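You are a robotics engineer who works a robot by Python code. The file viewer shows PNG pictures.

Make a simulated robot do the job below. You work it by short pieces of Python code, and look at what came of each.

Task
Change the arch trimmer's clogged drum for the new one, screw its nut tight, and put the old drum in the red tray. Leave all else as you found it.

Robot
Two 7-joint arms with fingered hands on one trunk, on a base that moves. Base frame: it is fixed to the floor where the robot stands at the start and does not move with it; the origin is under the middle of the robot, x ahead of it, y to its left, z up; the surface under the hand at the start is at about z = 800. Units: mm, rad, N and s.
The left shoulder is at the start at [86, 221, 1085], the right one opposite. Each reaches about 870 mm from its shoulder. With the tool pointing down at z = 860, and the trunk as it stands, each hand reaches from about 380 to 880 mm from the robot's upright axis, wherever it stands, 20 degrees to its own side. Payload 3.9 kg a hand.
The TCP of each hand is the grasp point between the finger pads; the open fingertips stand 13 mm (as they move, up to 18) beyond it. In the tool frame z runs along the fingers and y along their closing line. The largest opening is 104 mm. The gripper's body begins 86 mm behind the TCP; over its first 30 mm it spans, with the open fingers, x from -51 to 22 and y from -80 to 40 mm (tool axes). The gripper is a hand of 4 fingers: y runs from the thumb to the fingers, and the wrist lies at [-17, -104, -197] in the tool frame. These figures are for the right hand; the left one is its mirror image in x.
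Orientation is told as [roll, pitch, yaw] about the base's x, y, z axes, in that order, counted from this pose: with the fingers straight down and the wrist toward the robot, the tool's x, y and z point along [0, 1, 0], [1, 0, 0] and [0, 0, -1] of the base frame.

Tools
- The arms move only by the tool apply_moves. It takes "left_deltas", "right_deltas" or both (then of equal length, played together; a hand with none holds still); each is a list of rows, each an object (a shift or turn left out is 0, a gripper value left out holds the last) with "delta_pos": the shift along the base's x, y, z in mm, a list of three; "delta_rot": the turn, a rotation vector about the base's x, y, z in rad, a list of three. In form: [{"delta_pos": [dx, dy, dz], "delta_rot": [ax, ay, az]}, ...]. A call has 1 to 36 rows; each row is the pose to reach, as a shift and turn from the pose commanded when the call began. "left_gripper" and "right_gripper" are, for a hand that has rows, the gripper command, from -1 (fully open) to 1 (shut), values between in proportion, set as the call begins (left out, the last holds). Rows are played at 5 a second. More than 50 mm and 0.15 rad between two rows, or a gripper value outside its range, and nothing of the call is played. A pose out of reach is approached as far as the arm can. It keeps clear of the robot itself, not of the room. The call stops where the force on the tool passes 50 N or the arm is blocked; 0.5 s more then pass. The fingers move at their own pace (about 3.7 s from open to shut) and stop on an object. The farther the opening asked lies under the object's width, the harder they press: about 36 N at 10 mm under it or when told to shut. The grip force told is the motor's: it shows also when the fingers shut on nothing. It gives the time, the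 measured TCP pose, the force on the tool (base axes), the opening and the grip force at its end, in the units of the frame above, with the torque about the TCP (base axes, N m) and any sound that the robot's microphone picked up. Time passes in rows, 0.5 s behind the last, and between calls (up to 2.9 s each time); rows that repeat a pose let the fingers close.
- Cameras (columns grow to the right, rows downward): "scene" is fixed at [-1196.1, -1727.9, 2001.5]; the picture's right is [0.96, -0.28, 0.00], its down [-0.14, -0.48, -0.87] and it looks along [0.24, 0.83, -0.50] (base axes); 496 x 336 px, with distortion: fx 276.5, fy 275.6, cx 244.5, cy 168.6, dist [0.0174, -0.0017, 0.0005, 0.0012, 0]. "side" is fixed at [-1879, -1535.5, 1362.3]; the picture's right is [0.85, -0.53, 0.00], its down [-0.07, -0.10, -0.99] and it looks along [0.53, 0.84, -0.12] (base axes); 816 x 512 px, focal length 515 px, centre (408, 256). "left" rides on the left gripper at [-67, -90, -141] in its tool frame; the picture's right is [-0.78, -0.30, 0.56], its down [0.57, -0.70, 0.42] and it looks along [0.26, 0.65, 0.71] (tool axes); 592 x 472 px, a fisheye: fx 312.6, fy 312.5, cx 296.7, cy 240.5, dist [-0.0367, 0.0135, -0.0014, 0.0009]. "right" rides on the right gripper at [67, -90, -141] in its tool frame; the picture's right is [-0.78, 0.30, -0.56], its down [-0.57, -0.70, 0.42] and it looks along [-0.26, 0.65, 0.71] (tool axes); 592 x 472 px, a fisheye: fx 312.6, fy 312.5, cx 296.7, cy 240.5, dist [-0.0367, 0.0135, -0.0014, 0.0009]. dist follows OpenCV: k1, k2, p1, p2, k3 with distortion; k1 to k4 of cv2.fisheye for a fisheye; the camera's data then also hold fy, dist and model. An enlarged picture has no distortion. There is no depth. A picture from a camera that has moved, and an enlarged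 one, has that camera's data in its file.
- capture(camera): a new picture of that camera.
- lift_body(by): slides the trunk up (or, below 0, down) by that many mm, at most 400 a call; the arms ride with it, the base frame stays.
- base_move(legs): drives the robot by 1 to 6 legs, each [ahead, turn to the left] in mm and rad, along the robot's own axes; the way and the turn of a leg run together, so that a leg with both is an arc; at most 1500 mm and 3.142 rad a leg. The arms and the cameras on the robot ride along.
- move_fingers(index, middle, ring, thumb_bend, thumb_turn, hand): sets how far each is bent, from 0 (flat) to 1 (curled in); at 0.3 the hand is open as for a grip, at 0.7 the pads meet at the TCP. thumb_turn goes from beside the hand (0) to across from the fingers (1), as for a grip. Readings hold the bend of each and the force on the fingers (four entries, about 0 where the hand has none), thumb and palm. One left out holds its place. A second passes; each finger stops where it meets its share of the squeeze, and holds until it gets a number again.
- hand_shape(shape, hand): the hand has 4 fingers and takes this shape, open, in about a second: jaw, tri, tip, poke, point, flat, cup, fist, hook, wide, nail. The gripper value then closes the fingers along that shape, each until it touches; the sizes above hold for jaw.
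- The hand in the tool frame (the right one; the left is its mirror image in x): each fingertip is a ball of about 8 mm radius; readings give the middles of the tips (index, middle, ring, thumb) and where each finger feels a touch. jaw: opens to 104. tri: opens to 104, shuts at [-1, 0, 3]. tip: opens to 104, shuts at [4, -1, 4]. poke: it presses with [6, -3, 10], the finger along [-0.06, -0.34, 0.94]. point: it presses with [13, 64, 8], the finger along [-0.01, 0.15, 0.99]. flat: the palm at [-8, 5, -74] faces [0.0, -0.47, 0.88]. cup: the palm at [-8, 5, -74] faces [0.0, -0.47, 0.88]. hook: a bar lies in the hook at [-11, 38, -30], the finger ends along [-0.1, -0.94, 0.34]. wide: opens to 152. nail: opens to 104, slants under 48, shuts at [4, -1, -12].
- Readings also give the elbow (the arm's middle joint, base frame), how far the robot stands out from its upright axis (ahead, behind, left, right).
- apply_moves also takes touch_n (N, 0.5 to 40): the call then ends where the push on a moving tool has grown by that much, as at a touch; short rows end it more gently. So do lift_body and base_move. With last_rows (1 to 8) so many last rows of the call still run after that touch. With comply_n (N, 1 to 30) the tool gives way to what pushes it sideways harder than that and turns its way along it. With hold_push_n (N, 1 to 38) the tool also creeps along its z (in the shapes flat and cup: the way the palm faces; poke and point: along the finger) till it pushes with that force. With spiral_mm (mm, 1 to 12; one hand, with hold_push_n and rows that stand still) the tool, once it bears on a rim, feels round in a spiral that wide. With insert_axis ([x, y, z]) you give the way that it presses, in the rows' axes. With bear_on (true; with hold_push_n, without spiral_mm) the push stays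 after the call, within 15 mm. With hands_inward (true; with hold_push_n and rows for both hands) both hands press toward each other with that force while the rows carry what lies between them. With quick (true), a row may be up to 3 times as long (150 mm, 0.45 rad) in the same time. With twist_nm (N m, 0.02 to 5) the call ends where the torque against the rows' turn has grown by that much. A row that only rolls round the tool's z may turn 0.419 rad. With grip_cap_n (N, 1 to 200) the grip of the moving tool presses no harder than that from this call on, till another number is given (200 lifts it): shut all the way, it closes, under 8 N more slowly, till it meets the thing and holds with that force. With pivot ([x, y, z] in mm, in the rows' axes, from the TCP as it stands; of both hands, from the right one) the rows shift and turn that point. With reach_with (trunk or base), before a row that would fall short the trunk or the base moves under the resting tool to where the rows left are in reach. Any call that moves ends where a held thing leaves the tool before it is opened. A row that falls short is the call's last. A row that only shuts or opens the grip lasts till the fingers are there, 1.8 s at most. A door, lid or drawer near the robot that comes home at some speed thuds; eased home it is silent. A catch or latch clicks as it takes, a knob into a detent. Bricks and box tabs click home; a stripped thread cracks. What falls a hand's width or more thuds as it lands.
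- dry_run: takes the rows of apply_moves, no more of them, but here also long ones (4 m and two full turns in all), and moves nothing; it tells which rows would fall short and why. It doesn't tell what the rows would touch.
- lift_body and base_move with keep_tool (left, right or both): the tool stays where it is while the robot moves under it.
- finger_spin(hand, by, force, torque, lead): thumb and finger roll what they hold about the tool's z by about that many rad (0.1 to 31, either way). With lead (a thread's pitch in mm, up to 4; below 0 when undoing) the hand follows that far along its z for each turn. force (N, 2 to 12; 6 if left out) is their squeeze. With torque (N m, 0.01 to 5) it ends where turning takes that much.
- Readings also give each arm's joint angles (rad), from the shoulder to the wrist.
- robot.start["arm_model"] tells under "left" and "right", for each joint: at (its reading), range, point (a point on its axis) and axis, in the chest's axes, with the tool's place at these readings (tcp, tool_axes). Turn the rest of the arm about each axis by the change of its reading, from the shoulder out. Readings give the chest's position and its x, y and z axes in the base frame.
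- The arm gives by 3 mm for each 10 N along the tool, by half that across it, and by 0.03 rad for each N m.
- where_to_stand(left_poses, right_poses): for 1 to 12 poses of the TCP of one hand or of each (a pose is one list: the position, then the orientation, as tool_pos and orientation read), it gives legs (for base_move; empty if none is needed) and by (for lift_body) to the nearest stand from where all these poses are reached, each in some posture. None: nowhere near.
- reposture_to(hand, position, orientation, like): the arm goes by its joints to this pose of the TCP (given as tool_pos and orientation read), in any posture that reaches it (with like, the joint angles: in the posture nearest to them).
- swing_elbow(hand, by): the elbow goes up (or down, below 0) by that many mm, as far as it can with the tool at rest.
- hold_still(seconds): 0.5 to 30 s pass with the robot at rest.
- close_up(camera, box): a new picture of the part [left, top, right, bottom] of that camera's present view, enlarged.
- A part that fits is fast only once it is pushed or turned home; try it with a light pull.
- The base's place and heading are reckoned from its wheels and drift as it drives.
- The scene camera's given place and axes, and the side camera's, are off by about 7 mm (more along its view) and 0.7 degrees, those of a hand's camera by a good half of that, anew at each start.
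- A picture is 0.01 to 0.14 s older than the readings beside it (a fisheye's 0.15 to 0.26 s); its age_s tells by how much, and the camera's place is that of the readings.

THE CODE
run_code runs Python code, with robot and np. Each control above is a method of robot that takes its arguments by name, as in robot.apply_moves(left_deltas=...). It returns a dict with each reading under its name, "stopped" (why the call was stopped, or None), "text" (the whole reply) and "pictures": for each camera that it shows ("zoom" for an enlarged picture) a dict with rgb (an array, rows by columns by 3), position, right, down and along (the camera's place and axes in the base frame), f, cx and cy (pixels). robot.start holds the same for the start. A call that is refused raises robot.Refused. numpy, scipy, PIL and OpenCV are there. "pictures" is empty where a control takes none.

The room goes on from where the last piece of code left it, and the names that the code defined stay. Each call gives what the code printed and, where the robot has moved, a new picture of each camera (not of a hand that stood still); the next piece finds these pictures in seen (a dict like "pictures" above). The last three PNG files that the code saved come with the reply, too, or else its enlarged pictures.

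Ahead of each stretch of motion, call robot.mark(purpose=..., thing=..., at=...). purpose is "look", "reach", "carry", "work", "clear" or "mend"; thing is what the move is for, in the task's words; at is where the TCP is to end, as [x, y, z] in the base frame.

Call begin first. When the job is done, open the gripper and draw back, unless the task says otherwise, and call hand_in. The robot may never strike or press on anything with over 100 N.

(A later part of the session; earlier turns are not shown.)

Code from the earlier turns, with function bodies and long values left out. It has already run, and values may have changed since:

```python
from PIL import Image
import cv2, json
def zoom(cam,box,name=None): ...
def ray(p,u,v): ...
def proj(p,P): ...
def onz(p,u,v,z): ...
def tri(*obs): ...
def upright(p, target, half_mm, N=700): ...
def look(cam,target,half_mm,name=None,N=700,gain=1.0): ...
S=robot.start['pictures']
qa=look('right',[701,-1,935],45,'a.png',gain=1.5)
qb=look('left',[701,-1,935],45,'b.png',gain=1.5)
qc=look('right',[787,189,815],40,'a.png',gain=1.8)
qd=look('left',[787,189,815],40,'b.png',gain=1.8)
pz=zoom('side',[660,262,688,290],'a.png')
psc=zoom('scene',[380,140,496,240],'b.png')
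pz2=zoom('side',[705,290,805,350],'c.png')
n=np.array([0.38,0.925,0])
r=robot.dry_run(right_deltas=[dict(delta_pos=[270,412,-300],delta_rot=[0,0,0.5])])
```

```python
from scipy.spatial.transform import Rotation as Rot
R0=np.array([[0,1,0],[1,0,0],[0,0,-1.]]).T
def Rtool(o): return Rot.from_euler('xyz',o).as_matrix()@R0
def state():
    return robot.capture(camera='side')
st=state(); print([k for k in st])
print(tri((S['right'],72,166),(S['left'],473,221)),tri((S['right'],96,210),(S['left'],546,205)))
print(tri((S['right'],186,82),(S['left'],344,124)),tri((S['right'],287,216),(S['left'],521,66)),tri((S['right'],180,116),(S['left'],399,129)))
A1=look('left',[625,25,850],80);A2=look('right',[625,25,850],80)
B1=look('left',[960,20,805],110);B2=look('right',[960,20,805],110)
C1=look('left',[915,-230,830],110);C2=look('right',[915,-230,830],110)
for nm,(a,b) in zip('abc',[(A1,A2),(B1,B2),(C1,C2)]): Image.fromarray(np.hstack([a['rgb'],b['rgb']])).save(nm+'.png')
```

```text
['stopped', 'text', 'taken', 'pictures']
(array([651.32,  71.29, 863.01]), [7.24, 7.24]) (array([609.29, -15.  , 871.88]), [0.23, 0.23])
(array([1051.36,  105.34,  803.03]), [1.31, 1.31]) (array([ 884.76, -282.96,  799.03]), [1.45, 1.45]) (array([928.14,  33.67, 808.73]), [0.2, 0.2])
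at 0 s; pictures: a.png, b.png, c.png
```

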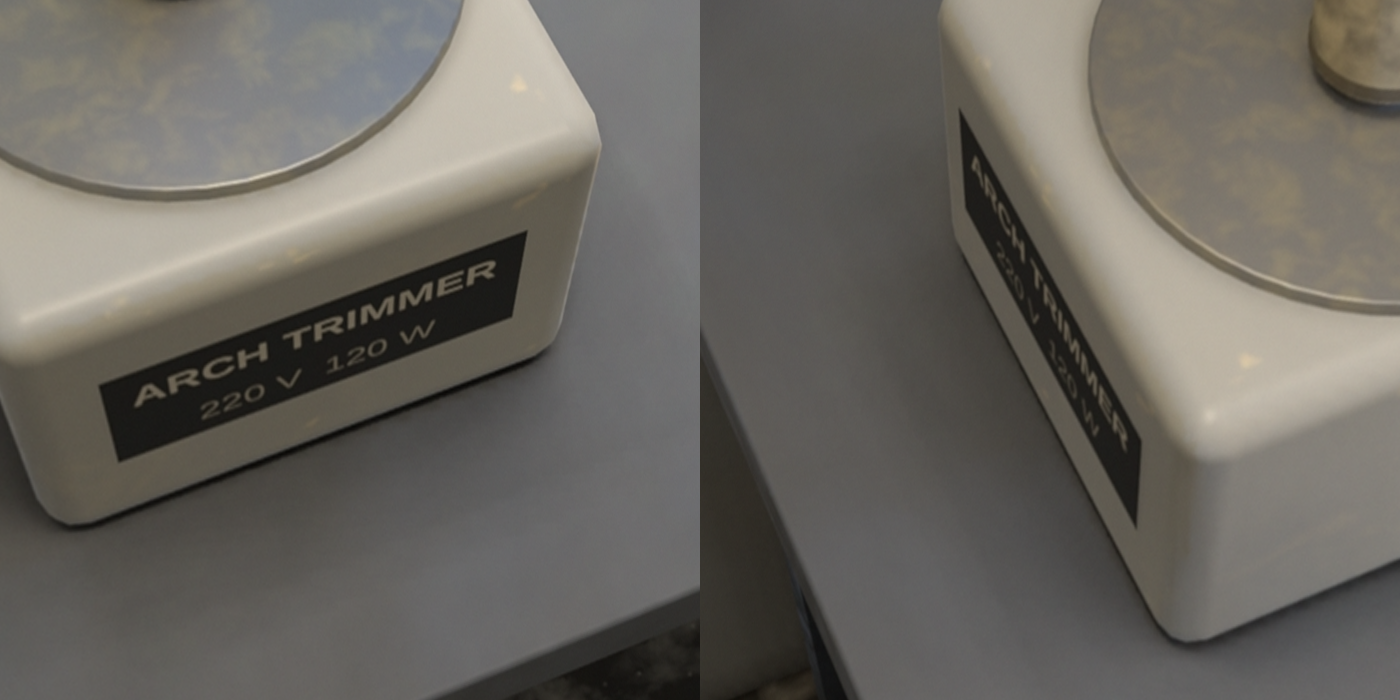

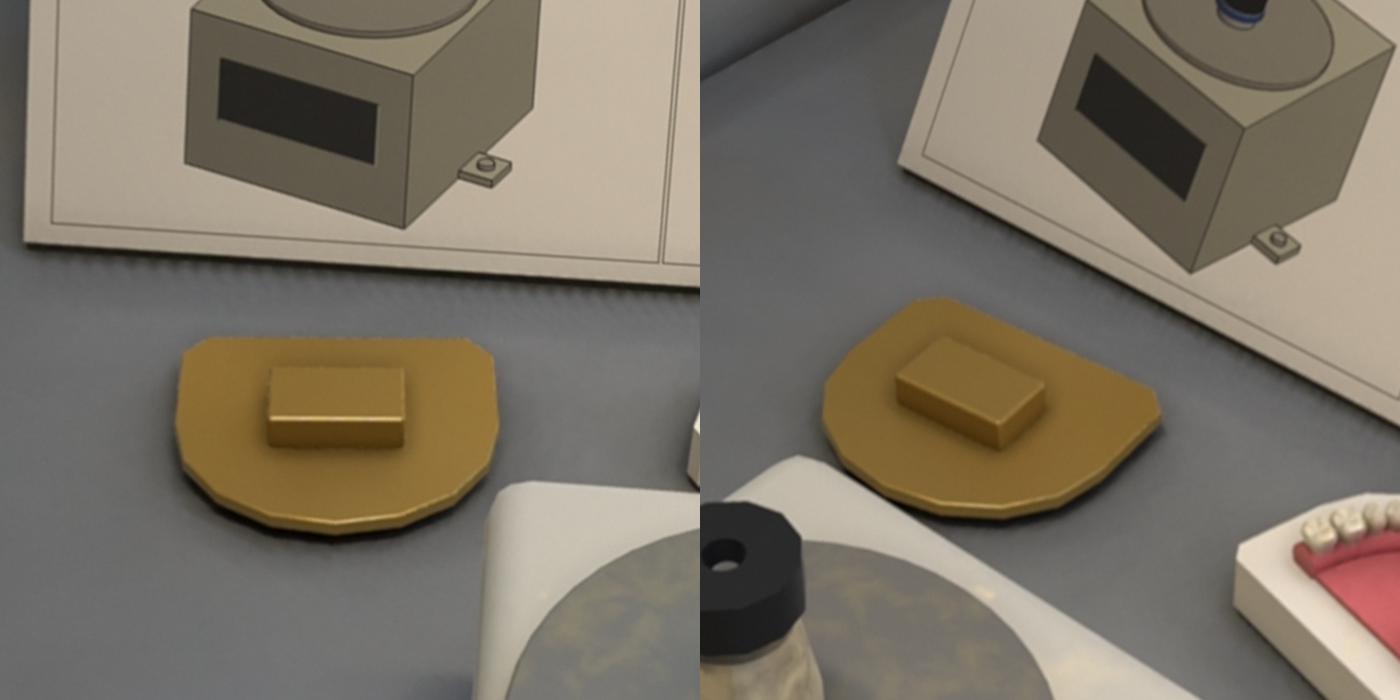

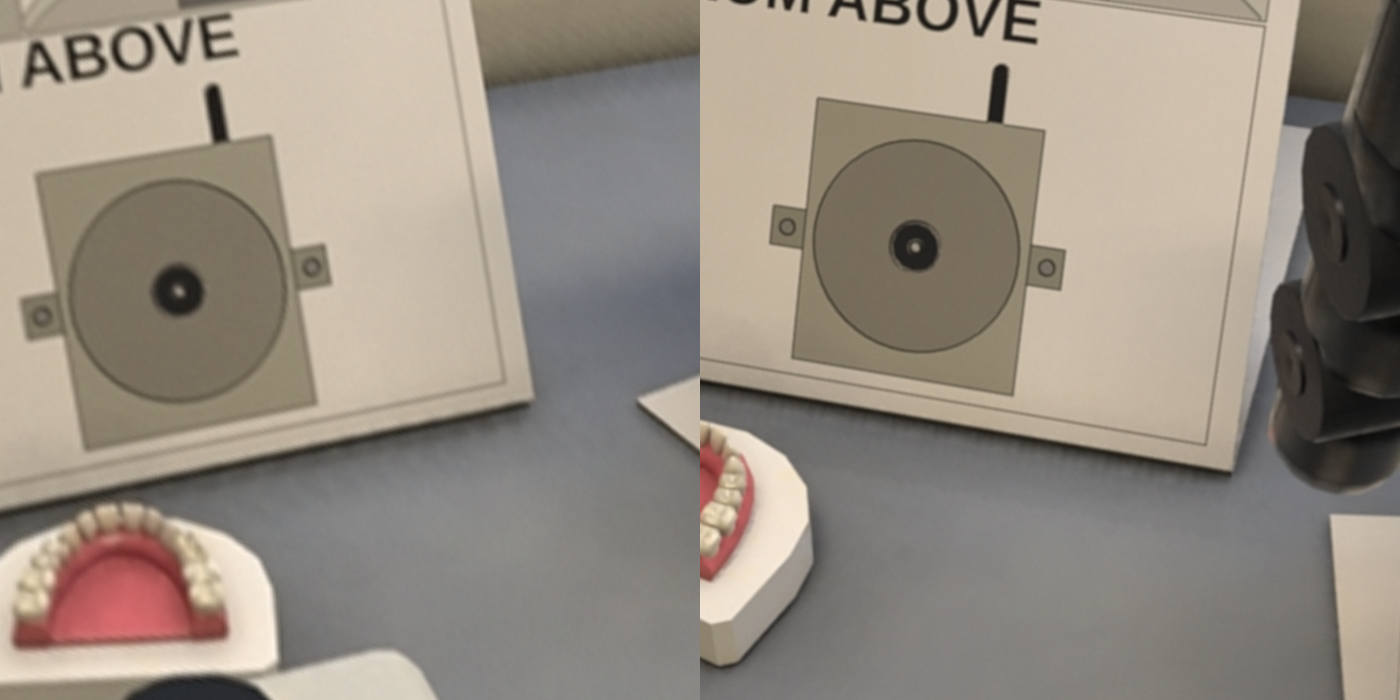

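```python
OBS=[]  # (feature, cam, view id, origin, dir, camera axes)
def camaxes(p): return np.array([p['right'],p['down'],p['along']]).T
def add(feat,cam,view,q,u,v,full):
    o,d=ray(q,u,v); OBS.append((feat,cam,view,o,d,camaxes(full)))
L,Rr=S['left'],S['right']
for f,(q1,a),(q2,b) in [
 ('nut',(qb,(336,200)),(qa,(355,204))),('drum',(qd,(340,265)),(qc,(357,253))),
 ('lTL',(A1,(98.5,385)),(A2,(259,107))),('lTR',(A1,(527.5,230.5)),(A2,(441,428))),('lBR',(A1,(513,316)),(A2,(437,531))),('lBL',(A1,(118,462.5)),(A2,(265,207))),
 ('cBL',(B1,(52,223)),(B2,(222.5,156))),('cbox',(B1,(404,229)),(B2,(491.5,273))),('cscrew',(B1,(486,162)),(B2,(578.5,238))),
 ('cnut',(C1,(178.5,290.5)),(C2,(215,246.5))),('cBR',(C1,(503.5,382.5)),(C2,(506.5,444))),('cs2',(C1,(311.5,267)),(C2,(346.5,268)))]:
    add(f,'left','L0',q1,*a,L);add(f,'right','R0',q2,*b,Rr);print(f,tri((q1,*a),(q2,*b)))
CMD={h:[np.array(robot.start[h+'_tool_pos'],float),Rot.identity()] for h in('left','right')}
def gv(w): return float(np.clip(1-2*w/104,-1,1))
def show(r,hs=('left','right')):
    print('t',r.get('time'),'stopped',r['stopped'])
    for h in hs:
        if h+'_tool_pos' in r:
            print(h,*[f"{k}={r.get(h+'_'+k)}" for k in('tool_pos','orientation','force','wrist_torque','grip_width','finger_force','fingertips','finger forces','joint angles','elbow')],sep='\n  ')
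    for l in r['text'].split('\n'):
        if not l.startswith(('left_','right_','time','trunk','robot x','stands','chest')) or 'touch' in l or 'mean' in l: print('>',l)
def path(h,wps,n=None,step=32,rstep=0.11):
    """smooth eased rows through waypoints [(pos,yaw)], as deltas from the commanded pose"""
    from scipy.interpolate import PchipInterpolator
    p0,r0=CMD[h]
    P=[np.zeros(6)]
    for p,y in wps:
        R=Rot.from_euler('z',y) if np.isscalar(y) else Rot.from_euler('xyz',y)
        P.append(np.r_[np.array(p,float)-p0,(R*r0.inv()).as_rotvec()])
    P=np.array(P); D=np.diff(P,axis=0)
    s=np.r_[0,np.cumsum(np.maximum(np.maximum(np.linalg.norm(D[:,:3],axis=1)/step,np.linalg.norm(D[:,3:],axis=1)/rstep),1e-3))]
    if n is None: n=int(min(36,np.ceil(s[-1]*1.1)+2))
    t=np.arange(1,n+1)/n; e=0.5*t+0.5*(3*t*t-2*t**3)
    Q=PchipInterpolator(s,P)(e*s[-1])
    return [dict(delta_pos=[float(v) for v in q[:3]],delta_rot=[float(v) for v in q[3:]]) for q in Q]
LAST=robot.start
def play(left=None,right=None,**kw):
    global LAST
    if left: kw['left_deltas']=left
    if right: kw['right_deltas']=right
    r=robot.apply_moves(**kw); LAST=r
    for h,rows in(('left',left),('right',right)):
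        if rows:
            p=CMD[h][0]+np.array(rows[-1].get('delta_pos',[0,0,0])); R=Rot.from_rotvec(rows[-1].get('delta_rot',[0,0,0]))*CMD[h][1]
            CMD[h]=[p,R]
            if r['stopped'] or 'hold_push_n' in kw or 'comply_n' in kw or np.linalg.norm(p-r[h+'_tool_pos'])>4: sync(h,r)
    return r
def sync(h,r): CMD[h]=[np.array(r[h+'_tool_pos'],float),Rot.from_euler('xyz',r[h+'_orientation'])]
YL=-0.5
rows=path('left',[([685,30,1025],-0.43),([703,-1,996],YL)])
print(len(rows),robot.dry_run(left_deltas=rows)['text'])
robot.mark(purpose='reach',thing='nut',at=[703,-1,958])
r=robot.hand_shape(shape='tip',hand='left');show(r,['left'])
r=play(left=rows,left_gripper=gv(50));show(r,['left'])
```

```text
nut (array([703.14,  -0.69, 959.5 ]), [0.41, 0.41])
drum (array([789.6 , 190.37, 827.24]), [0.03, 0.03])
lTL (array([649.36,  76.76, 871.99]), [0.44, 0.44])
lTR (array([609.52, -13.86, 876.62]), [1.23, 1.23])
lBR (array([609.82, -15.31, 834.1 ]), [0.3, 0.3])
lBL (array([649.67,  77.09, 832.43]), [0.56, 0.56])
cBL (array([1052.6 ,   97.53,  804.12]), [1.55, 1.55])
cbox (array([1006.88,  -13.11,  810.84]), [1.11, 1.11])
cscrew (array([1006.14,  -40.93,  832.26]), [1.51, 1.51])
cnut (array([ 951.05, -191.92,  849.93]), [1.55, 1.55])
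cBR (array([ 890.41, -275.96,  807.36]), [1.28, 1.28])
cs2 (array([ 933.76, -231.67,  849.84]), [1.5, 1.5])
12 every row is in reach
left fingertips at the last pose, as now bent (base frame): [[749.0, -39.0, 993.0], [761.0, -19.0, 992.0], [772.0, 2.0, 996.0], [650.0, 28.0, 995.0]]
t 0.9 stopped None
left
  tool_pos=[579.0, 227.9, 1071.7]
  orientation=[0.0, 0.0, -0.001]
  force=[-0.1, -0.3, 0.3]
  wrist_torque=[0.0, -0.01, 0.06]
  grip_width=98.3
  finger_force=0.0
  fingertips=[[-13.0, 58.5, 3.1], [11.2, -2.8, -41.1], [29.4, -7.6, -49.0], [-0.4, -59.6, 0.5]]
  finger forces=[0.0, 0.0, 0.0, 0.0, 0.1, 0.0]
  joint angles=[0.904, 0.796, -0.183, 2.007, 0.846, -1.979, 0.7]
  elbow=[304.1, 388.0, 993.3]
t 4.0 stopped None
left
  tool_pos=[702.1, -0.7, 995.3]
  orientation=[0.001, 0.003, -0.501]
  force=[0.3, -0.1, 0.4]
  wrist_torque=[-0.02, 0.0, -0.02]
  grip_width=49.2
  finger_force=0.1
  fingertips=[[-9.5, 31.1, 4.1], [11.3, -3.4, -46.3], [30.2, -6.6, -53.3], [0.4, -33.3, 3.3]]
  finger forces=[0.0, 0.0, 0.1, 0.0, 0.0, 0.0]
  joint angles=[1.274, 0.457, -0.682, 1.353, 0.923, -1.435, 0.41]
  elbow=[371.4, 263.1, 1039.2]
> left joints allow a turn about the tool's z of: [1.047, -1.571]
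at 4 s; pictures: scene, left, side
```

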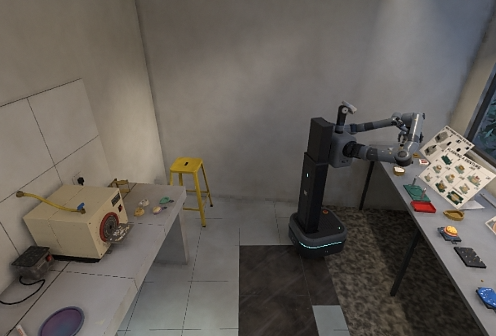

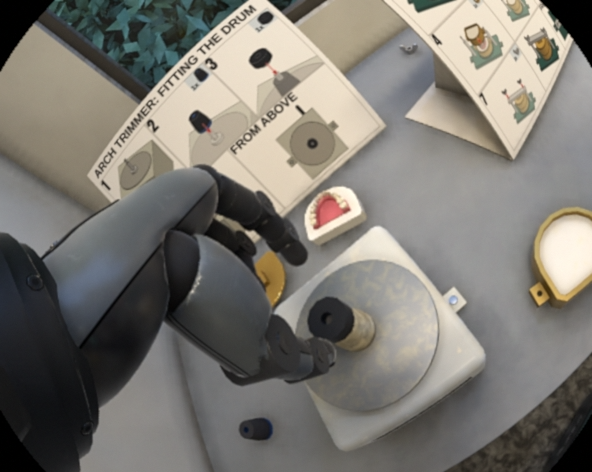

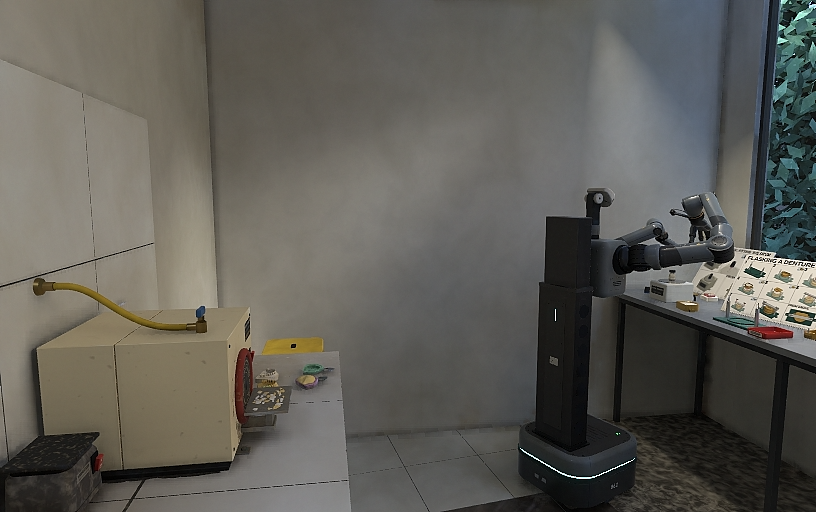

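```python
def mont(name,*qs): Image.fromarray(np.hstack([q['rgb'] for q in qs])).save(name)
L1=seen['left']
D1=look('left',[703,-1,955],40,gain=1.6);D2=look('left',[789,190,815],40,gain=1.8)
D3=look('left',[915,-230,830],110);D4=look('right',[703,-1,975],60,gain=1.5)
D5=look('left',[560,-190,820],70);D6=look('right',[560,-190,820],70)
mont('a.png',D1,D2);mont('b.png',D3,D4);mont('c.png',D5,D6)
```

```text
at 4 s; pictures: a.png, b.png, c.png
```

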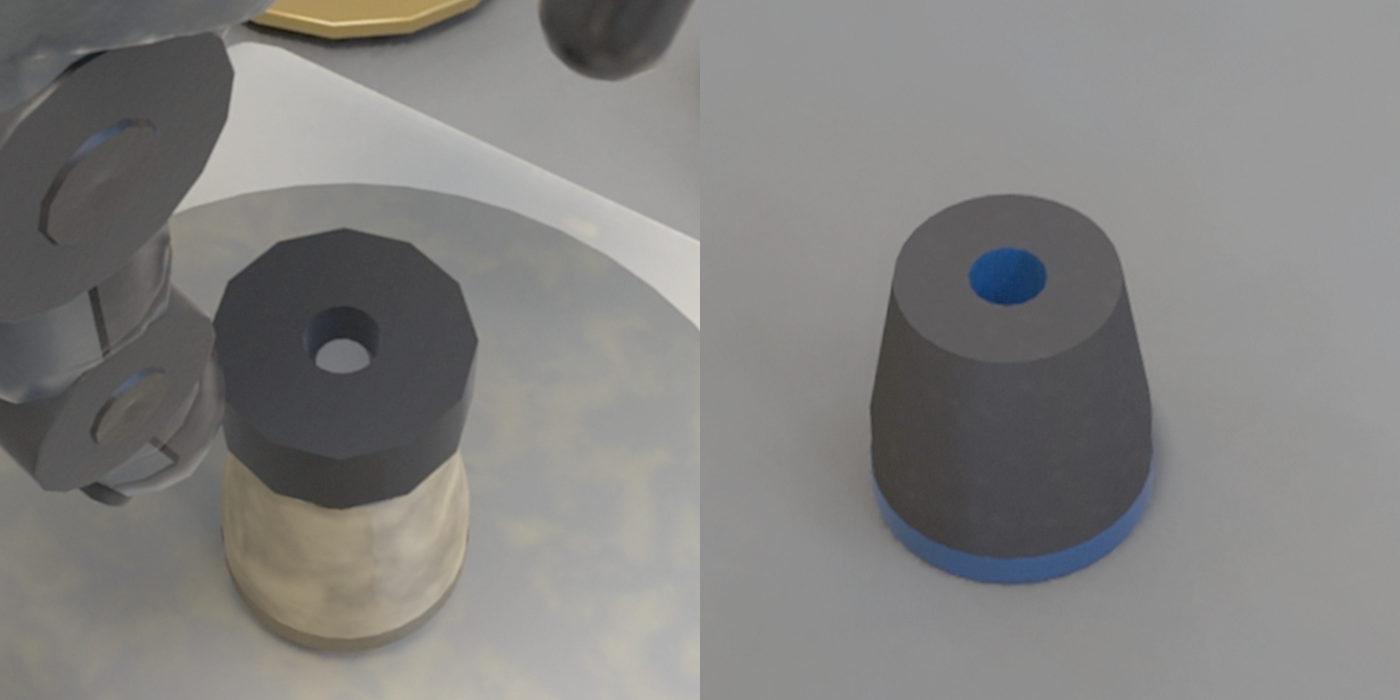

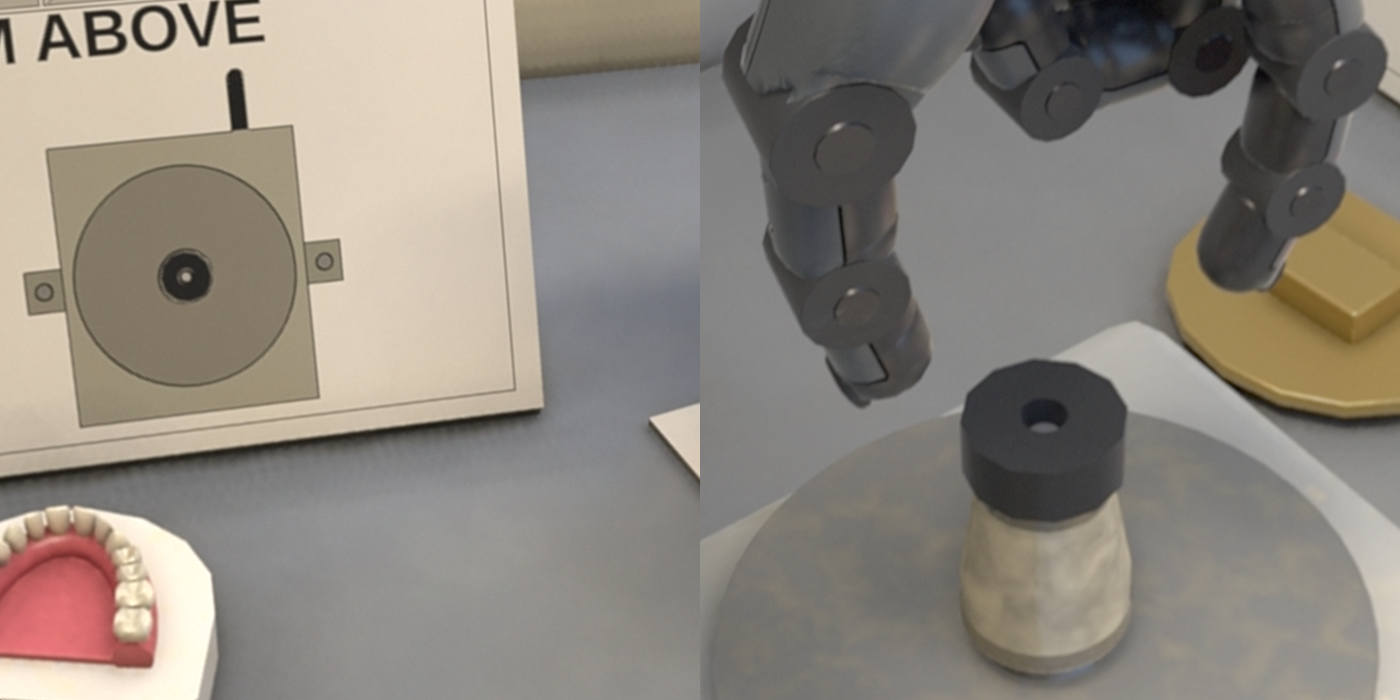

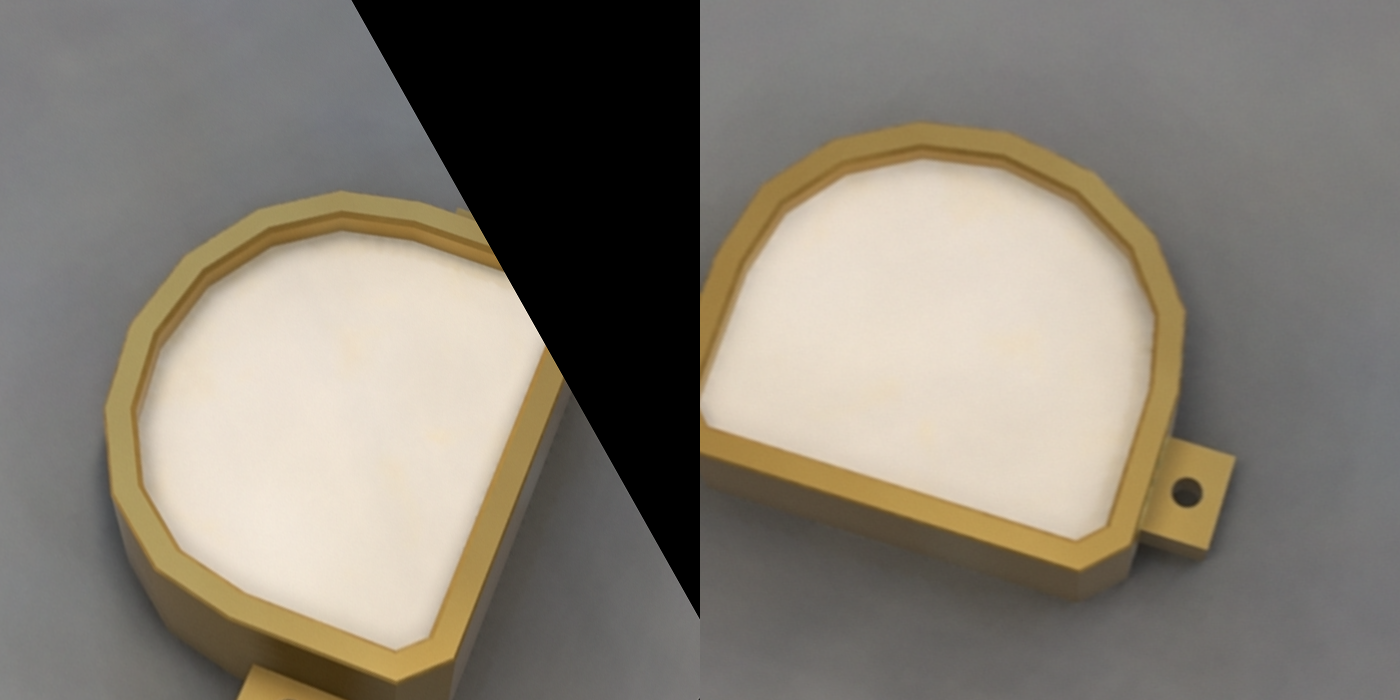

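```python
P1=tri((L1,538,293),(Rr,137,280))[0];P2=tri((L1,454,299),(Rr,146,226))[0];print(P1,P2)
E1=look('left',P1,25,N=400);E2=look('right',P1,25,N=400);E3=look('left',P2,25,N=400);E4=look('right',P2,25,N=400)
mont('a.png',E1,E2,E3,E4)
def tipsW(r,h):
    R=Rtool(r[h+'_orientation']);return np.array(r[h+'_tool_pos'])+np.array(r[h+'_fingertips'])@R.T
T=tipsW(LAST,'left');print(T)
def circ(q,P,rad,col=(255,0,0)):
    uv=proj(q,P)[0];D=(np.array(P)-q['position'])@q['along']
    q['rgb']=np.ascontiguousarray(q['rgb']);cv2.circle(q['rgb'],(int(uv[0]),int(uv[1])),int(rad*q['f']/D),col,1);cv2.circle(q['rgb'],(int(uv[0]),int(uv[1])),2,col,-1)
F=[look(c,T[i],20,N=400,gain=1.8) for c in('left','right') for i in(0,3)]
for q,i in zip(F,(0,3,0,3)): circ(q,T[i],8)
mont('b.png',*F)
```

```text
[ 585.09 -116.68  819.43] [668.39 -76.12 813.43]
[[ 724.81  -23.96  991.1 ]
 [ 704.64   10.74 1041.62]
 [ 710.93   28.83 1048.65]
 [ 673.08   15.65  992.1 ]]
at 4 s; pictures: a.png, b.png
```

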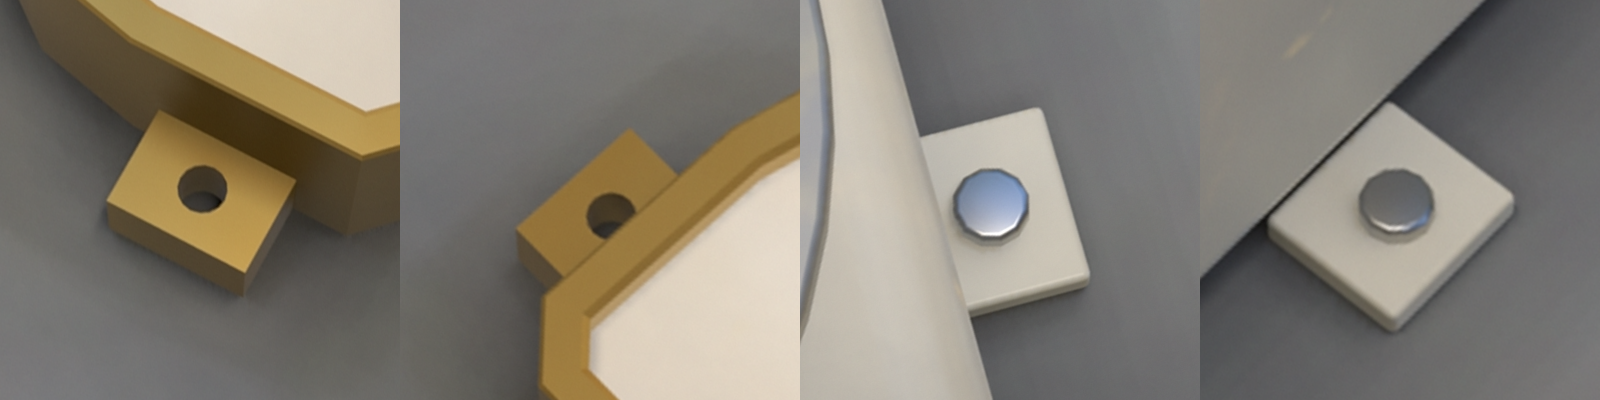

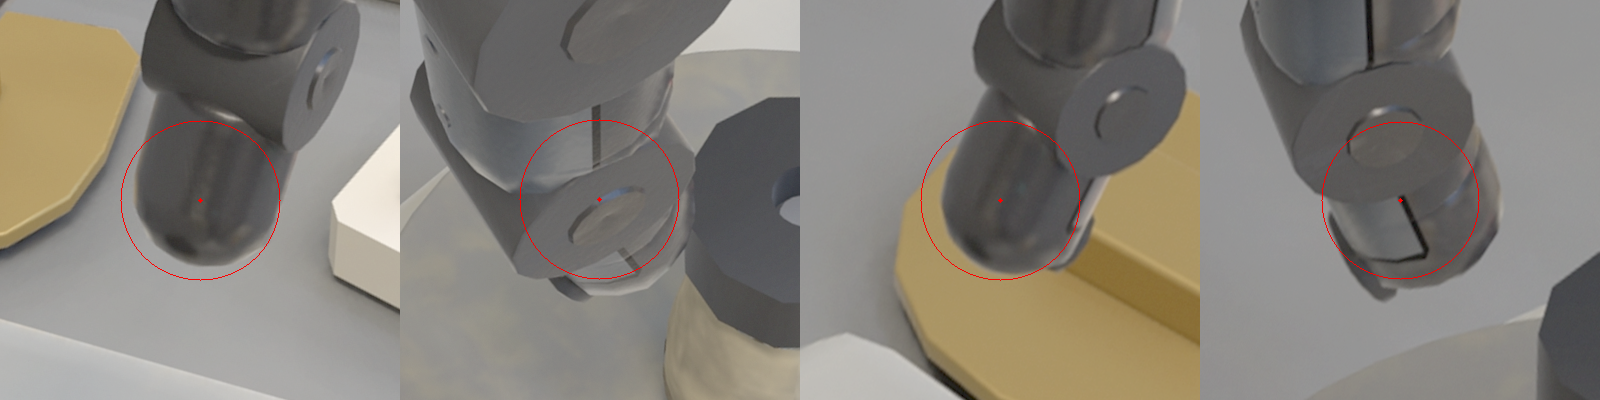

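```python
from scipy.optimize import least_squares
for f,q,uv in [('nut',D1,(342,340)),('drum',D2,(308,276)),('cnut',D3,(186,276.5)),('cBR',D3,(515,389.5)),('cs2',D3,(324.5,261)),
  ('fh',E1,(202.5,189)),('fc1',E1,(107,202)),('fc2',E1,(246,274)),('scr',E3,(191,202.5)),('ti1',F[0],(207,195)),('tt1',F[1],(210,211))]: add(f,'left','L1',q,*uv,L1)
for f,q,uv in [('fh',E2,(211,216)),('fc1',E2,(230,128)),('fc2',E2,(116,231)),('scr',E4,(197,201)),('ti1',F[2],(213,203)),('tt1',F[3],(217,205))]: add(f,'right','R0',q,*uv,Rr)
KNOWN={'ti1':(T[0],1.0),'tt1':(T[3],1.3)}
SAMEZ=[('lTL','lTR'),('lBL','lBR'),('cBL','cBR'),('cnut','cs2')]
SAMEXY=[('lTL','lBL'),('lTR','lBR')]
def BA(verbose=True):
    global CAL,FE
    feats=sorted({o[0] for o in OBS});views=sorted({o[2] for o in OBS})
    X0=[]
    for f in feats:
        A=np.zeros((3,3));b=np.zeros(3)
        for o in OBS:
            if o[0]==f: M=np.eye(3)-np.outer(o[4],o[4]);A+=M;b+=M@o[3]
        X0.append(KNOWN[f][0] if f in KNOWN else np.linalg.lstsq(A,b,rcond=None)[0])
    nv=len(views)
    def un(x): return dict(left=x[:6],right=x[6:12]),dict(zip(views,x[12:12+6*nv].reshape(-1,6))),dict(zip(feats,x[12+6*nv:].reshape(-1,3)))
    def res(x,det=False):
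        c,v,X=un(x);out=[];dd=[]
        for f,cam,view,o,d,A in OBS:
            e=c[cam]+v[view];o2=o+A@e[:3];d2=d+np.cross(A@e[3:]/1000,d)
            w=X[f]-o2;D=np.linalg.norm(w);s=np.hypot(0.0004*D,0.4 if f in KNOWN else 0.05)
            rr=np.cross(d2,w);out+=list(rr/s);dd.append((f,view,round(float(np.linalg.norm(rr)),2)))
        for k in c: out+=list(c[k][:3]/2.5)+list(c[k][3:]/5)
        for k in v: out+=list(v[k][:3]/0.3)+list(v[k][3:]/1.0)
        for k,(P,s) in KNOWN.items(): out+=list((X[k]-P)/s)
        for a,b in SAMEZ: out.append((X[a][2]-X[b][2])/0.1)
        for a,b in SAMEXY: out+=list((X[a][:2]-X[b][:2])/0.1)
        return dd if det else np.array(out)
    s=least_squares(res,np.r_[np.zeros(12+6*nv),np.ravel(X0)])
    sd=np.sqrt(np.diag(np.linalg.inv(s.jac.T@s.jac)))
    CAL,v,FE=un(s.x);cs,_,fs=un(sd)
    if verbose:
        print('cost',s.cost);print(CAL,cs);print(v)
        for f in feats: print(f,FE[f],fs[f])
        print([d for d in res(s.x,True) if d[2]>0.3])
def cor(q,cam,full):
    A=camaxes(full);e=CAL[cam];R=Rot.from_rotvec(A@e[3:]/1000)
    q=dict(q);q['position']=q['position']+A@e[:3]
    for k in('right','down','along'): q[k]=R.apply(q[k])
    return q
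BA()
```

```text
cost 77.55685369363447
{'left': array([-1.06,  0.35,  1.52, -3.14,  6.27,  4.3 ]), 'right': array([ 4.26,  2.46, -3.37,  2.54, -8.03, -2.41])} {'left': array([0.84, 0.82, 1.04, 2.17, 1.73, 1.87]), 'right': array([1.12, 0.89, 1.17, 2.09, 2.34, 2.12])}
{'L0': array([ 0.02, -0.14,  0.05,  0.82,  0.22, -1.07]), 'L1': array([-0.03,  0.14, -0.02, -0.94,  0.03,  1.24]), 'R0': array([ 0.06,  0.04, -0.05,  0.1 , -0.32, -0.1 ])}
cBL [1040.92   97.68  809.16] [2.39 1.39 1.77]
cBR [ 884.99 -273.88  809.13] [1.82 1.45 1.77]
cbox [997.65 -11.63 814.65] [2.15 1.26 1.78]
cnut [ 946.   -190.27  850.77] [1.93 1.3  1.63]
cs2 [ 929.05 -230.03  850.76] [1.89 1.35 1.63]
cscrew [997.82 -39.29 835.29] [2.11 1.26 1.71]
drum [781.11 189.25 834.05] [1.43 1.12 1.45]
fc1 [ 595.63 -117.53  810.28] [0.98 0.74 1.56]
fc2 [ 578.6  -106.73  809.84] [0.96 0.73 1.57]
fh [ 583.25 -118.18  810.69] [0.96 0.74 1.57]
lBL [645.71  78.   834.44] [1.04 0.83 1.34]
lBR [607.14 -13.89 834.4 ] [0.95 0.72 1.34]
lTL [645.61  77.94 874.91] [1.04 0.82 1.26]
lTR [607.25 -13.61 875.05] [0.95 0.72 1.26]
nut [700.83   0.61 959.81] [1.05 0.77 1.14]
scr [669.06 -74.02 806.43] [1.09 0.77 1.59]
ti1 [724.77 -23.82 990.71] [0.84 0.76 0.84]
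tt1 [672.43  15.36 991.92] [0.9  0.78 0.99]
[('lTL', 'R0', 0.76), ('lTR', 'L0', 0.47), ('lTR', 'R0', 1.41), ('lBR', 'L0', 0.41), ('lBR', 'R0', 0.84), ('lBL', 'L0', 0.34), ('cBL', 'L0', 0.33), ('cBL', 'R0', 0.49), ('cbox', 'L0', 0.32), ('cbox', 'R0', 0.39), ('cBR', 'L0', 0.48)]
at 4 s; pictures: none, as the robot has not moved
```

```python
OBS=[o for o in OBS if not (o[0]=='lTR' and o[2]=='R0')]
BA()
print(onz(cor(D1,'left',L1),342,340,960))
q=cor(D1,'left',L1)
for uv in [(345,229),(411,243),(460,284),(478,341),(463,399),(412,443),(341,458),(272,440),(231,281),(280,242)]:
    P=onz(q,*uv,FE['nut'][2])-FE['nut'];print(np.hypot(*P[:2]).round(2),np.degrees(np.arctan2(P[1],P[0])).round(1))
```

```text
cost 11.222717794810936
{'left': array([-1.28,  0.87,  2.05, -0.82,  7.67,  2.76]), 'right': array([ 2.91,  1.07, -2.72,  1.78, -5.05, -4.52])} {'left': array([0.84, 0.83, 1.04, 2.2 , 1.74, 1.89]), 'right': array([1.13, 0.89, 1.18, 2.1 , 2.42, 2.13])}
{'L0': array([ 0.01, -0.07,  0.03,  0.43,  0.81, -0.83]), 'L1': array([-0.03,  0.08, -0.  , -0.46, -0.5 ,  0.94]), 'R0': array([ 0.04,  0.02, -0.04,  0.07, -0.2 , -0.18])}
cBL [1039.06   96.6   810.68] [2.42 1.38 1.78]
cBR [ 884.49 -273.86  810.68] [1.85 1.48 1.78]
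cbox [996.86 -12.31 815.59] [2.17 1.26 1.78]
cnut [ 944.51 -190.02  852.69] [1.96 1.31 1.64]
cs2 [ 927.75 -229.64  852.69] [1.91 1.37 1.64]
cscrew [996.87 -39.81 836.36] [2.14 1.26 1.71]
drum [781.8  188.58 833.08] [1.44 1.12 1.46]
fc1 [ 596.15 -117.74  811.56] [0.98 0.75 1.57]
fc2 [ 579.2  -106.98  811.07] [0.96 0.73 1.58]
fh [ 583.83 -118.37  811.96] [0.97 0.75 1.58]
lBL [646.32  77.42 834.27] [1.05 0.83 1.35]
lBR [607.41 -14.9  834.27] [0.96 0.74 1.35]
lTL [646.32  77.39 873.38] [1.05 0.82 1.28]
lTR [607.42 -14.87 873.36] [0.96 0.74 1.28]
nut [700.88   0.37 960.02] [1.05 0.77 1.14]
scr [669.29 -74.46 807.61] [1.1  0.77 1.6 ]
ti1 [724.75 -23.84 990.86] [0.84 0.76 0.84]
tt1 [672.56  15.2  991.97] [0.9  0.78 0.99]
[]
[700.83   0.17 960.  ]
14.85 6.1
15.18 -23.9
15.29 -53.5
15.19 -82.9
15.32 -111.7
15.11 -141.4
14.81 -171.5
14.57 158.1
14.53 66.0
14.75 35.9
at 4 s; pictures: none, as the robot has not moved
```

```python
AX=np.array([700.9,0.3])
def tcp_for(P,yaw,off): return np.array(P,float)-Rtool([0,0,yaw])@np.array(off,float)
tg=tcp_for([*AX,954.3],YL,[-4.2,-1,4]);print(tg)
sync('left',LAST)
robot.mark(purpose='reach',thing='nut',at=tg.tolist())
r=play(left=path('left',[(tg,YL)],n=5),left_gripper=gv(39));show(r,['left'])
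G1=look('left',[*AX,955],40,gain=1.6);G2=look('right',[*AX,955],40,gain=1.6);mont('a.png',G1,G2)
```

```text
[703.79   3.51 958.3 ]
t 5.5 stopped None
left
  tool_pos=[704.1, 2.7, 959.8]
  orientation=[0.001, 0.001, -0.501]
  force=[0.1, -0.8, 0.2]
  wrist_torque=[0.01, 0.01, 0.02]
  grip_width=37.6
  finger_force=0.1
  fingertips=[[-9.0, 26.9, 4.2], [10.3, -2.9, -45.4], [30.2, -6.6, -53.3], [0.8, -28.4, 3.1]]
  finger forces=[0.0, 0.0, 0.0, 0.0, 0.1, 0.1]
  joint angles=[1.204, 0.459, -0.703, 1.372, 0.887, -1.382, 0.408]
  elbow=[363.4, 271.9, 1019.7]
> left joints allow a turn about the tool's z of: [1.047, -1.571]
at 5 s; pictures: scene, left, side, a.png
```

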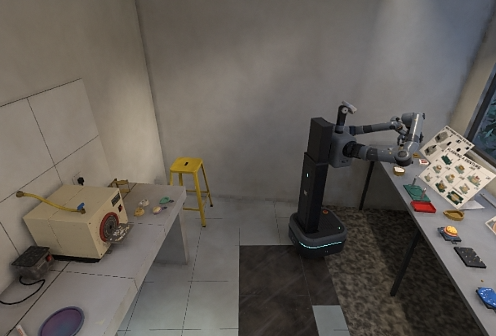

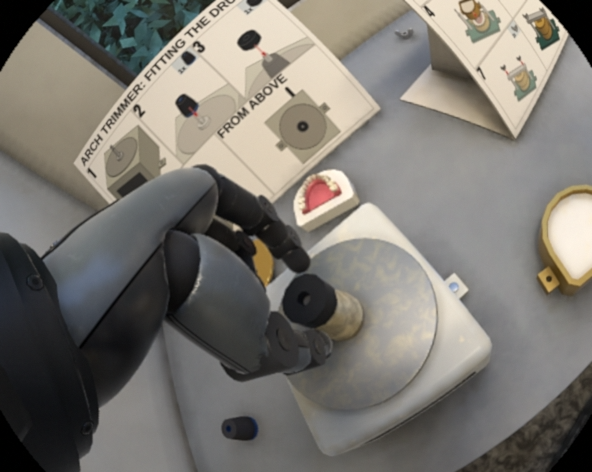

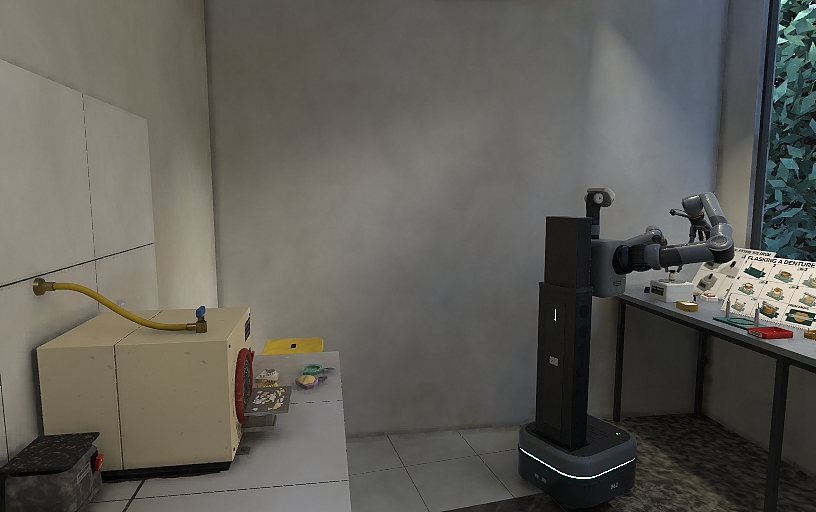

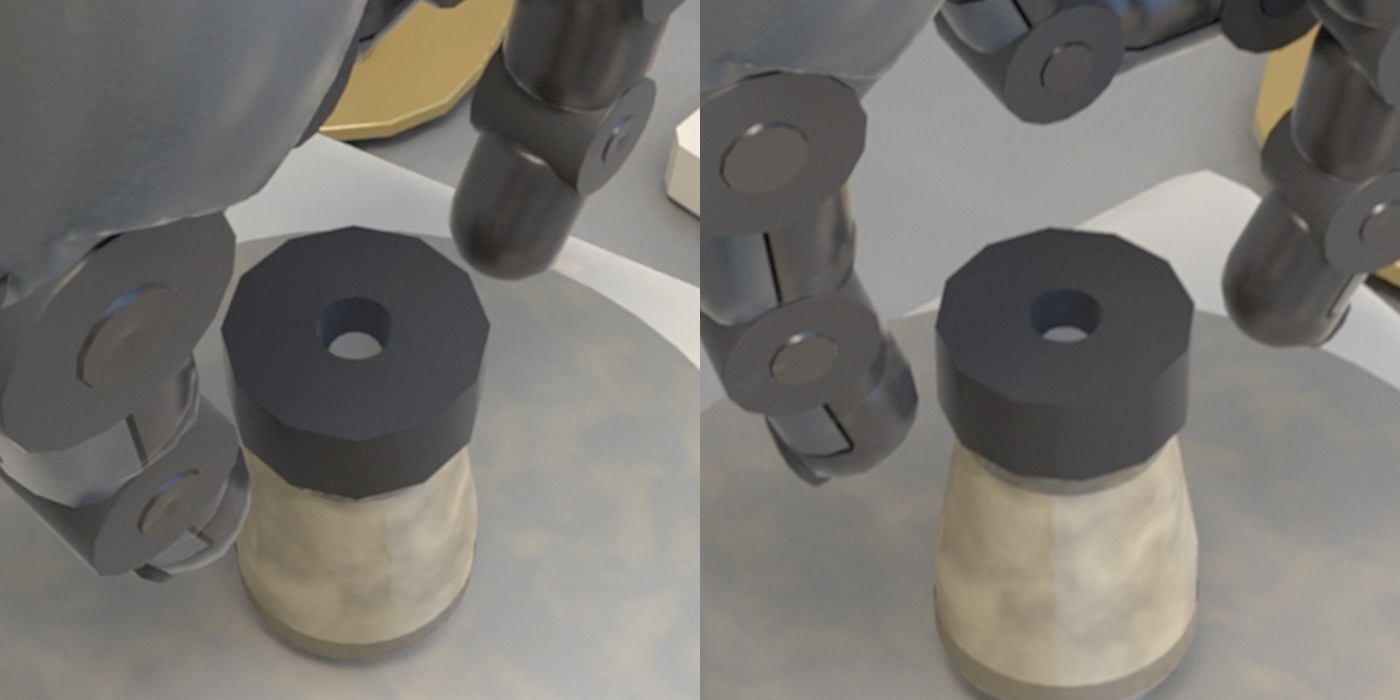

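```python
add('nut','left','L2',G1,354,327.5,seen['left'])
robot.mark(purpose='work',thing='nut',at=[704,3,970])
r=robot.finger_spin(hand='left',by=-3.14,force=10,lead=-1.0);LAST=r;show(r,['left'])
G1=look('left',[*AX,955],40,gain=1.6);G2=look('right',[*AX,955],40,gain=1.6);mont('a.png',G1,G2)
```

```text
t 29.1 stopped None
left
  tool_pos=[701.7, 0.1, 958.9]
  orientation=[-0.006, 0.002, 0.551]
  force=[-0.3, -0.5, -0.2]
  wrist_torque=[0.04, 0.05, -0.02]
  grip_width=28.7
  finger_force=0.0
  fingertips=[[-8.7, 23.0, 5.6], [10.7, -3.7, -47.3], [29.5, -6.6, -54.5], [-0.3, -25.3, 3.3]]
  finger forces=[0.1, 0.0, 0.0, 0.0, 0.0, 0.0]
  joint angles=[1.316, 0.216, -0.796, 1.152, 0.44, -1.808, 1.381]
  elbow=[372.0, 188.4, 1026.6]
> left_mean force: [-0.13, 0.14, -0.13]
> right_mean force: [-0.03, 0.08, 0.06]
> fingers rolled: -3.142
> strokes: 3
at 29 s; pictures: scene, left, side, a.png
```

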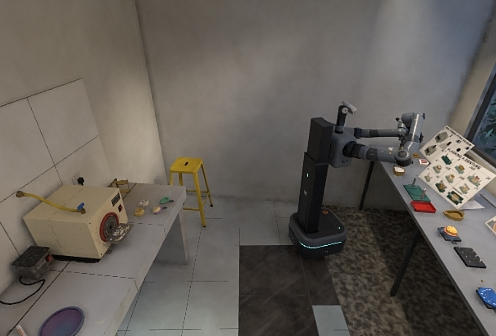

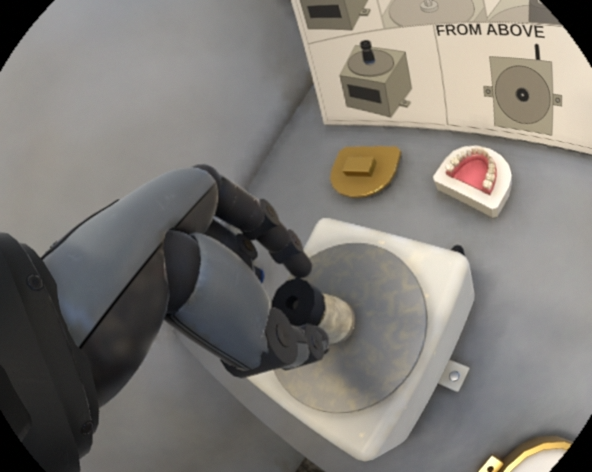

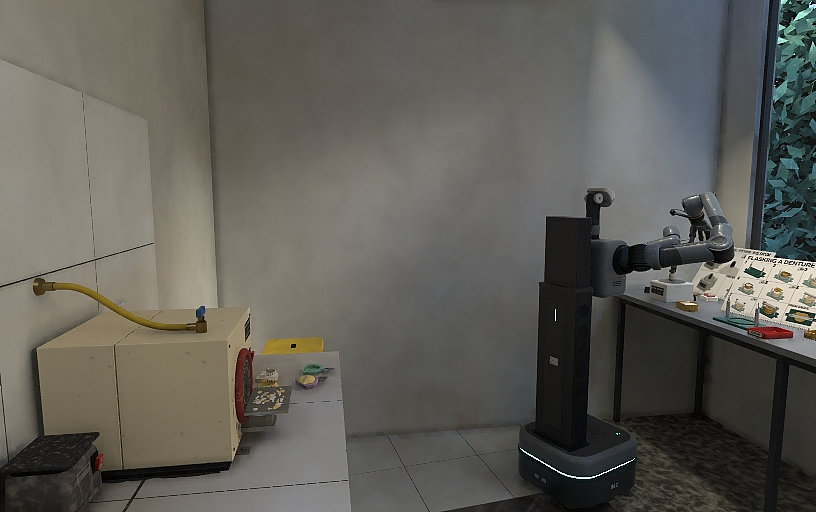

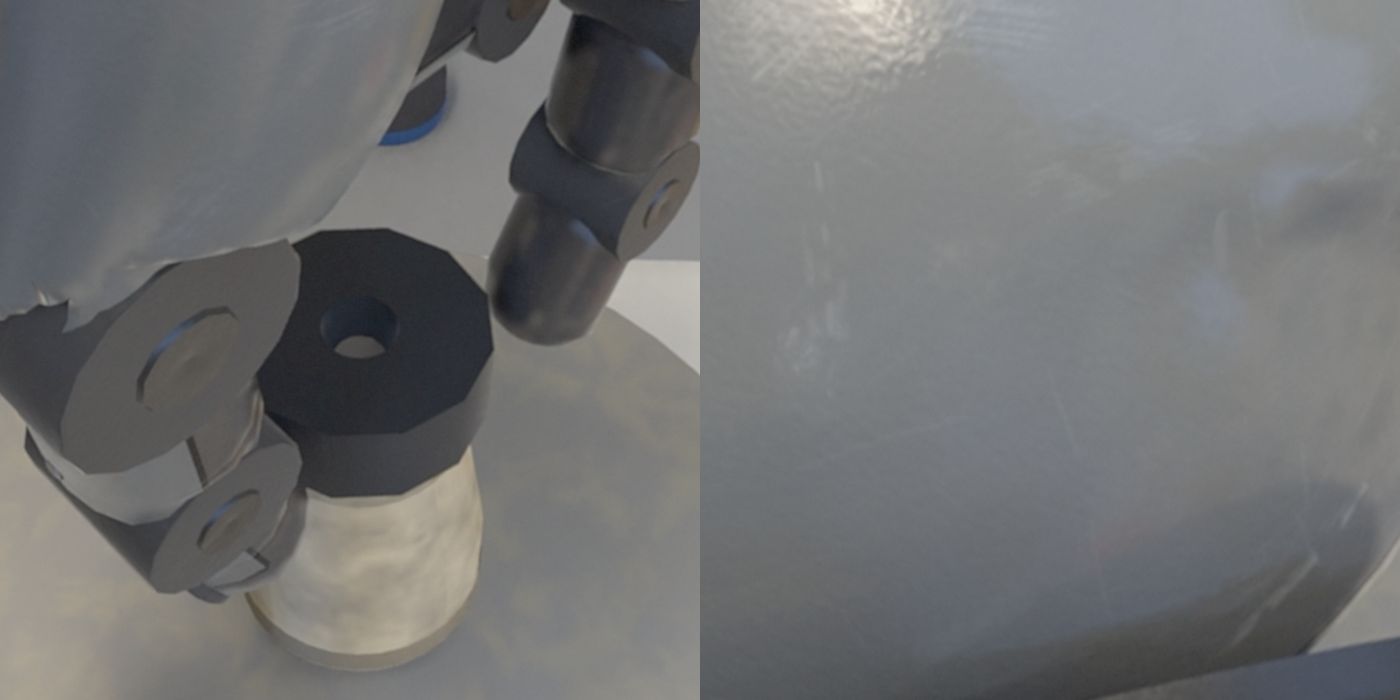

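```python
print(r['text'])
L3=seen['left']
H=[look('left',FE[f],25,N=400) for f in('cBL','cbox','cscrew','cnut','cs2','scr','fh')]
Image.fromarray(np.vstack([np.hstack([q['rgb'] for q in H[:4]]),np.hstack([q['rgb'] for q in H[4:]]+[np.zeros((400,400,3),np.uint8)])])).save('a.png')
def unwrap(q):
    th=np.radians(np.arange(90,330,0.25));z=np.arange(962,905,-0.15)
    TH,Z=np.meshgrid(th,z);Rd=np.interp(Z,[900,920,944,947.9,948,970],[16,16,12.5,9,14.8,14.8])
    P=np.stack([AX[0]+Rd*np.cos(TH),AX[1]+Rd*np.sin(TH),Z],-1)
    uv=proj(q,P.reshape(-1,3)).reshape(*Z.shape,2).astype(np.float32)
    return cv2.remap(q['rgb'],uv[...,0],uv[...,1],cv2.INTER_LINEAR)
Image.fromarray(np.vstack([unwrap(cor(qa,'right',Rr)),unwrap(cor(G1,'left',L3))])).save('b.png')
G3=look('left',[*AX,960],18,'c.png',gain=2)
```

```text
time: 29.1
left_tool_pos: [701.7, 0.1, 958.9]
left_orientation: [-0.006, 0.002, 0.551]
left_force: [-0.3, -0.5, -0.2]
left_mean force: [-0.13, 0.14, -0.13]
left_wrist_torque: [0.04, 0.05, -0.02]
left_grip_width: 28.7
left_finger_force: 0.0
left_shape: tip
left_bend: [0.58, 0.94, 0.96, 0.58, 1.0]
left_finger forces: [0.1, 0.0, 0.0, 0.0, 0.0, 0.0]
left_fingertips: [[-8.7, 23.0, 5.6], [10.7, -3.7, -47.3], [29.5, -6.6, -54.5], [-0.3, -25.3, 3.3]]
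left_joint angles: [1.316, 0.216, -0.796, 1.152, 0.44, -1.808, 1.381]
left_elbow: [372.0, 188.4, 1026.6]
right_tool_pos: [520.3, -222.6, 1115.5]
right_orientation: [0.001, 0.0, 0.001]
right_force: [0.3, 0.4, 0.6]
right_mean force: [-0.03, 0.08, 0.06]
right_wrist_torque: [0.02, 0.01, -0.03]
right_grip_width: 104.0
right_finger_force: 0.0
right_shape: jaw
right_bend: [0.3, 0.3, 0.3, 0.3, 0.98]
right_finger forces: [0.1, 0.0, 0.0, 0.1, 0.0, 0.0]
right_fingertips: [[12.8, 59.4, 2.6], [-11.0, 60.2, 3.5], [-34.7, 59.3, 0.2], [1.0, -59.9, 1.4]]
right_joint angles: [1.206, 1.415, -0.475, 1.812, -1.71, 1.658, -2.498]
right_elbow: [229.6, -467.8, 1140.4]
trunk travel left (down, up): [-530.0, 410.0]
robot x, y, heading: [1.4, -2.7, 0.002]
stands out: [752.0, 235.0, 287.0, 542.0]
chest position: [-0.3, -0.1, 1078.0]
chest axes: [[1.0, 0.0, -0.0002], [0.0, 1.0, 0.0001], [0.0002, -0.0001, 1.0]]
fingers rolled: -3.142
strokes: 3
at 29 s; pictures: a.png, b.png, c.png
```

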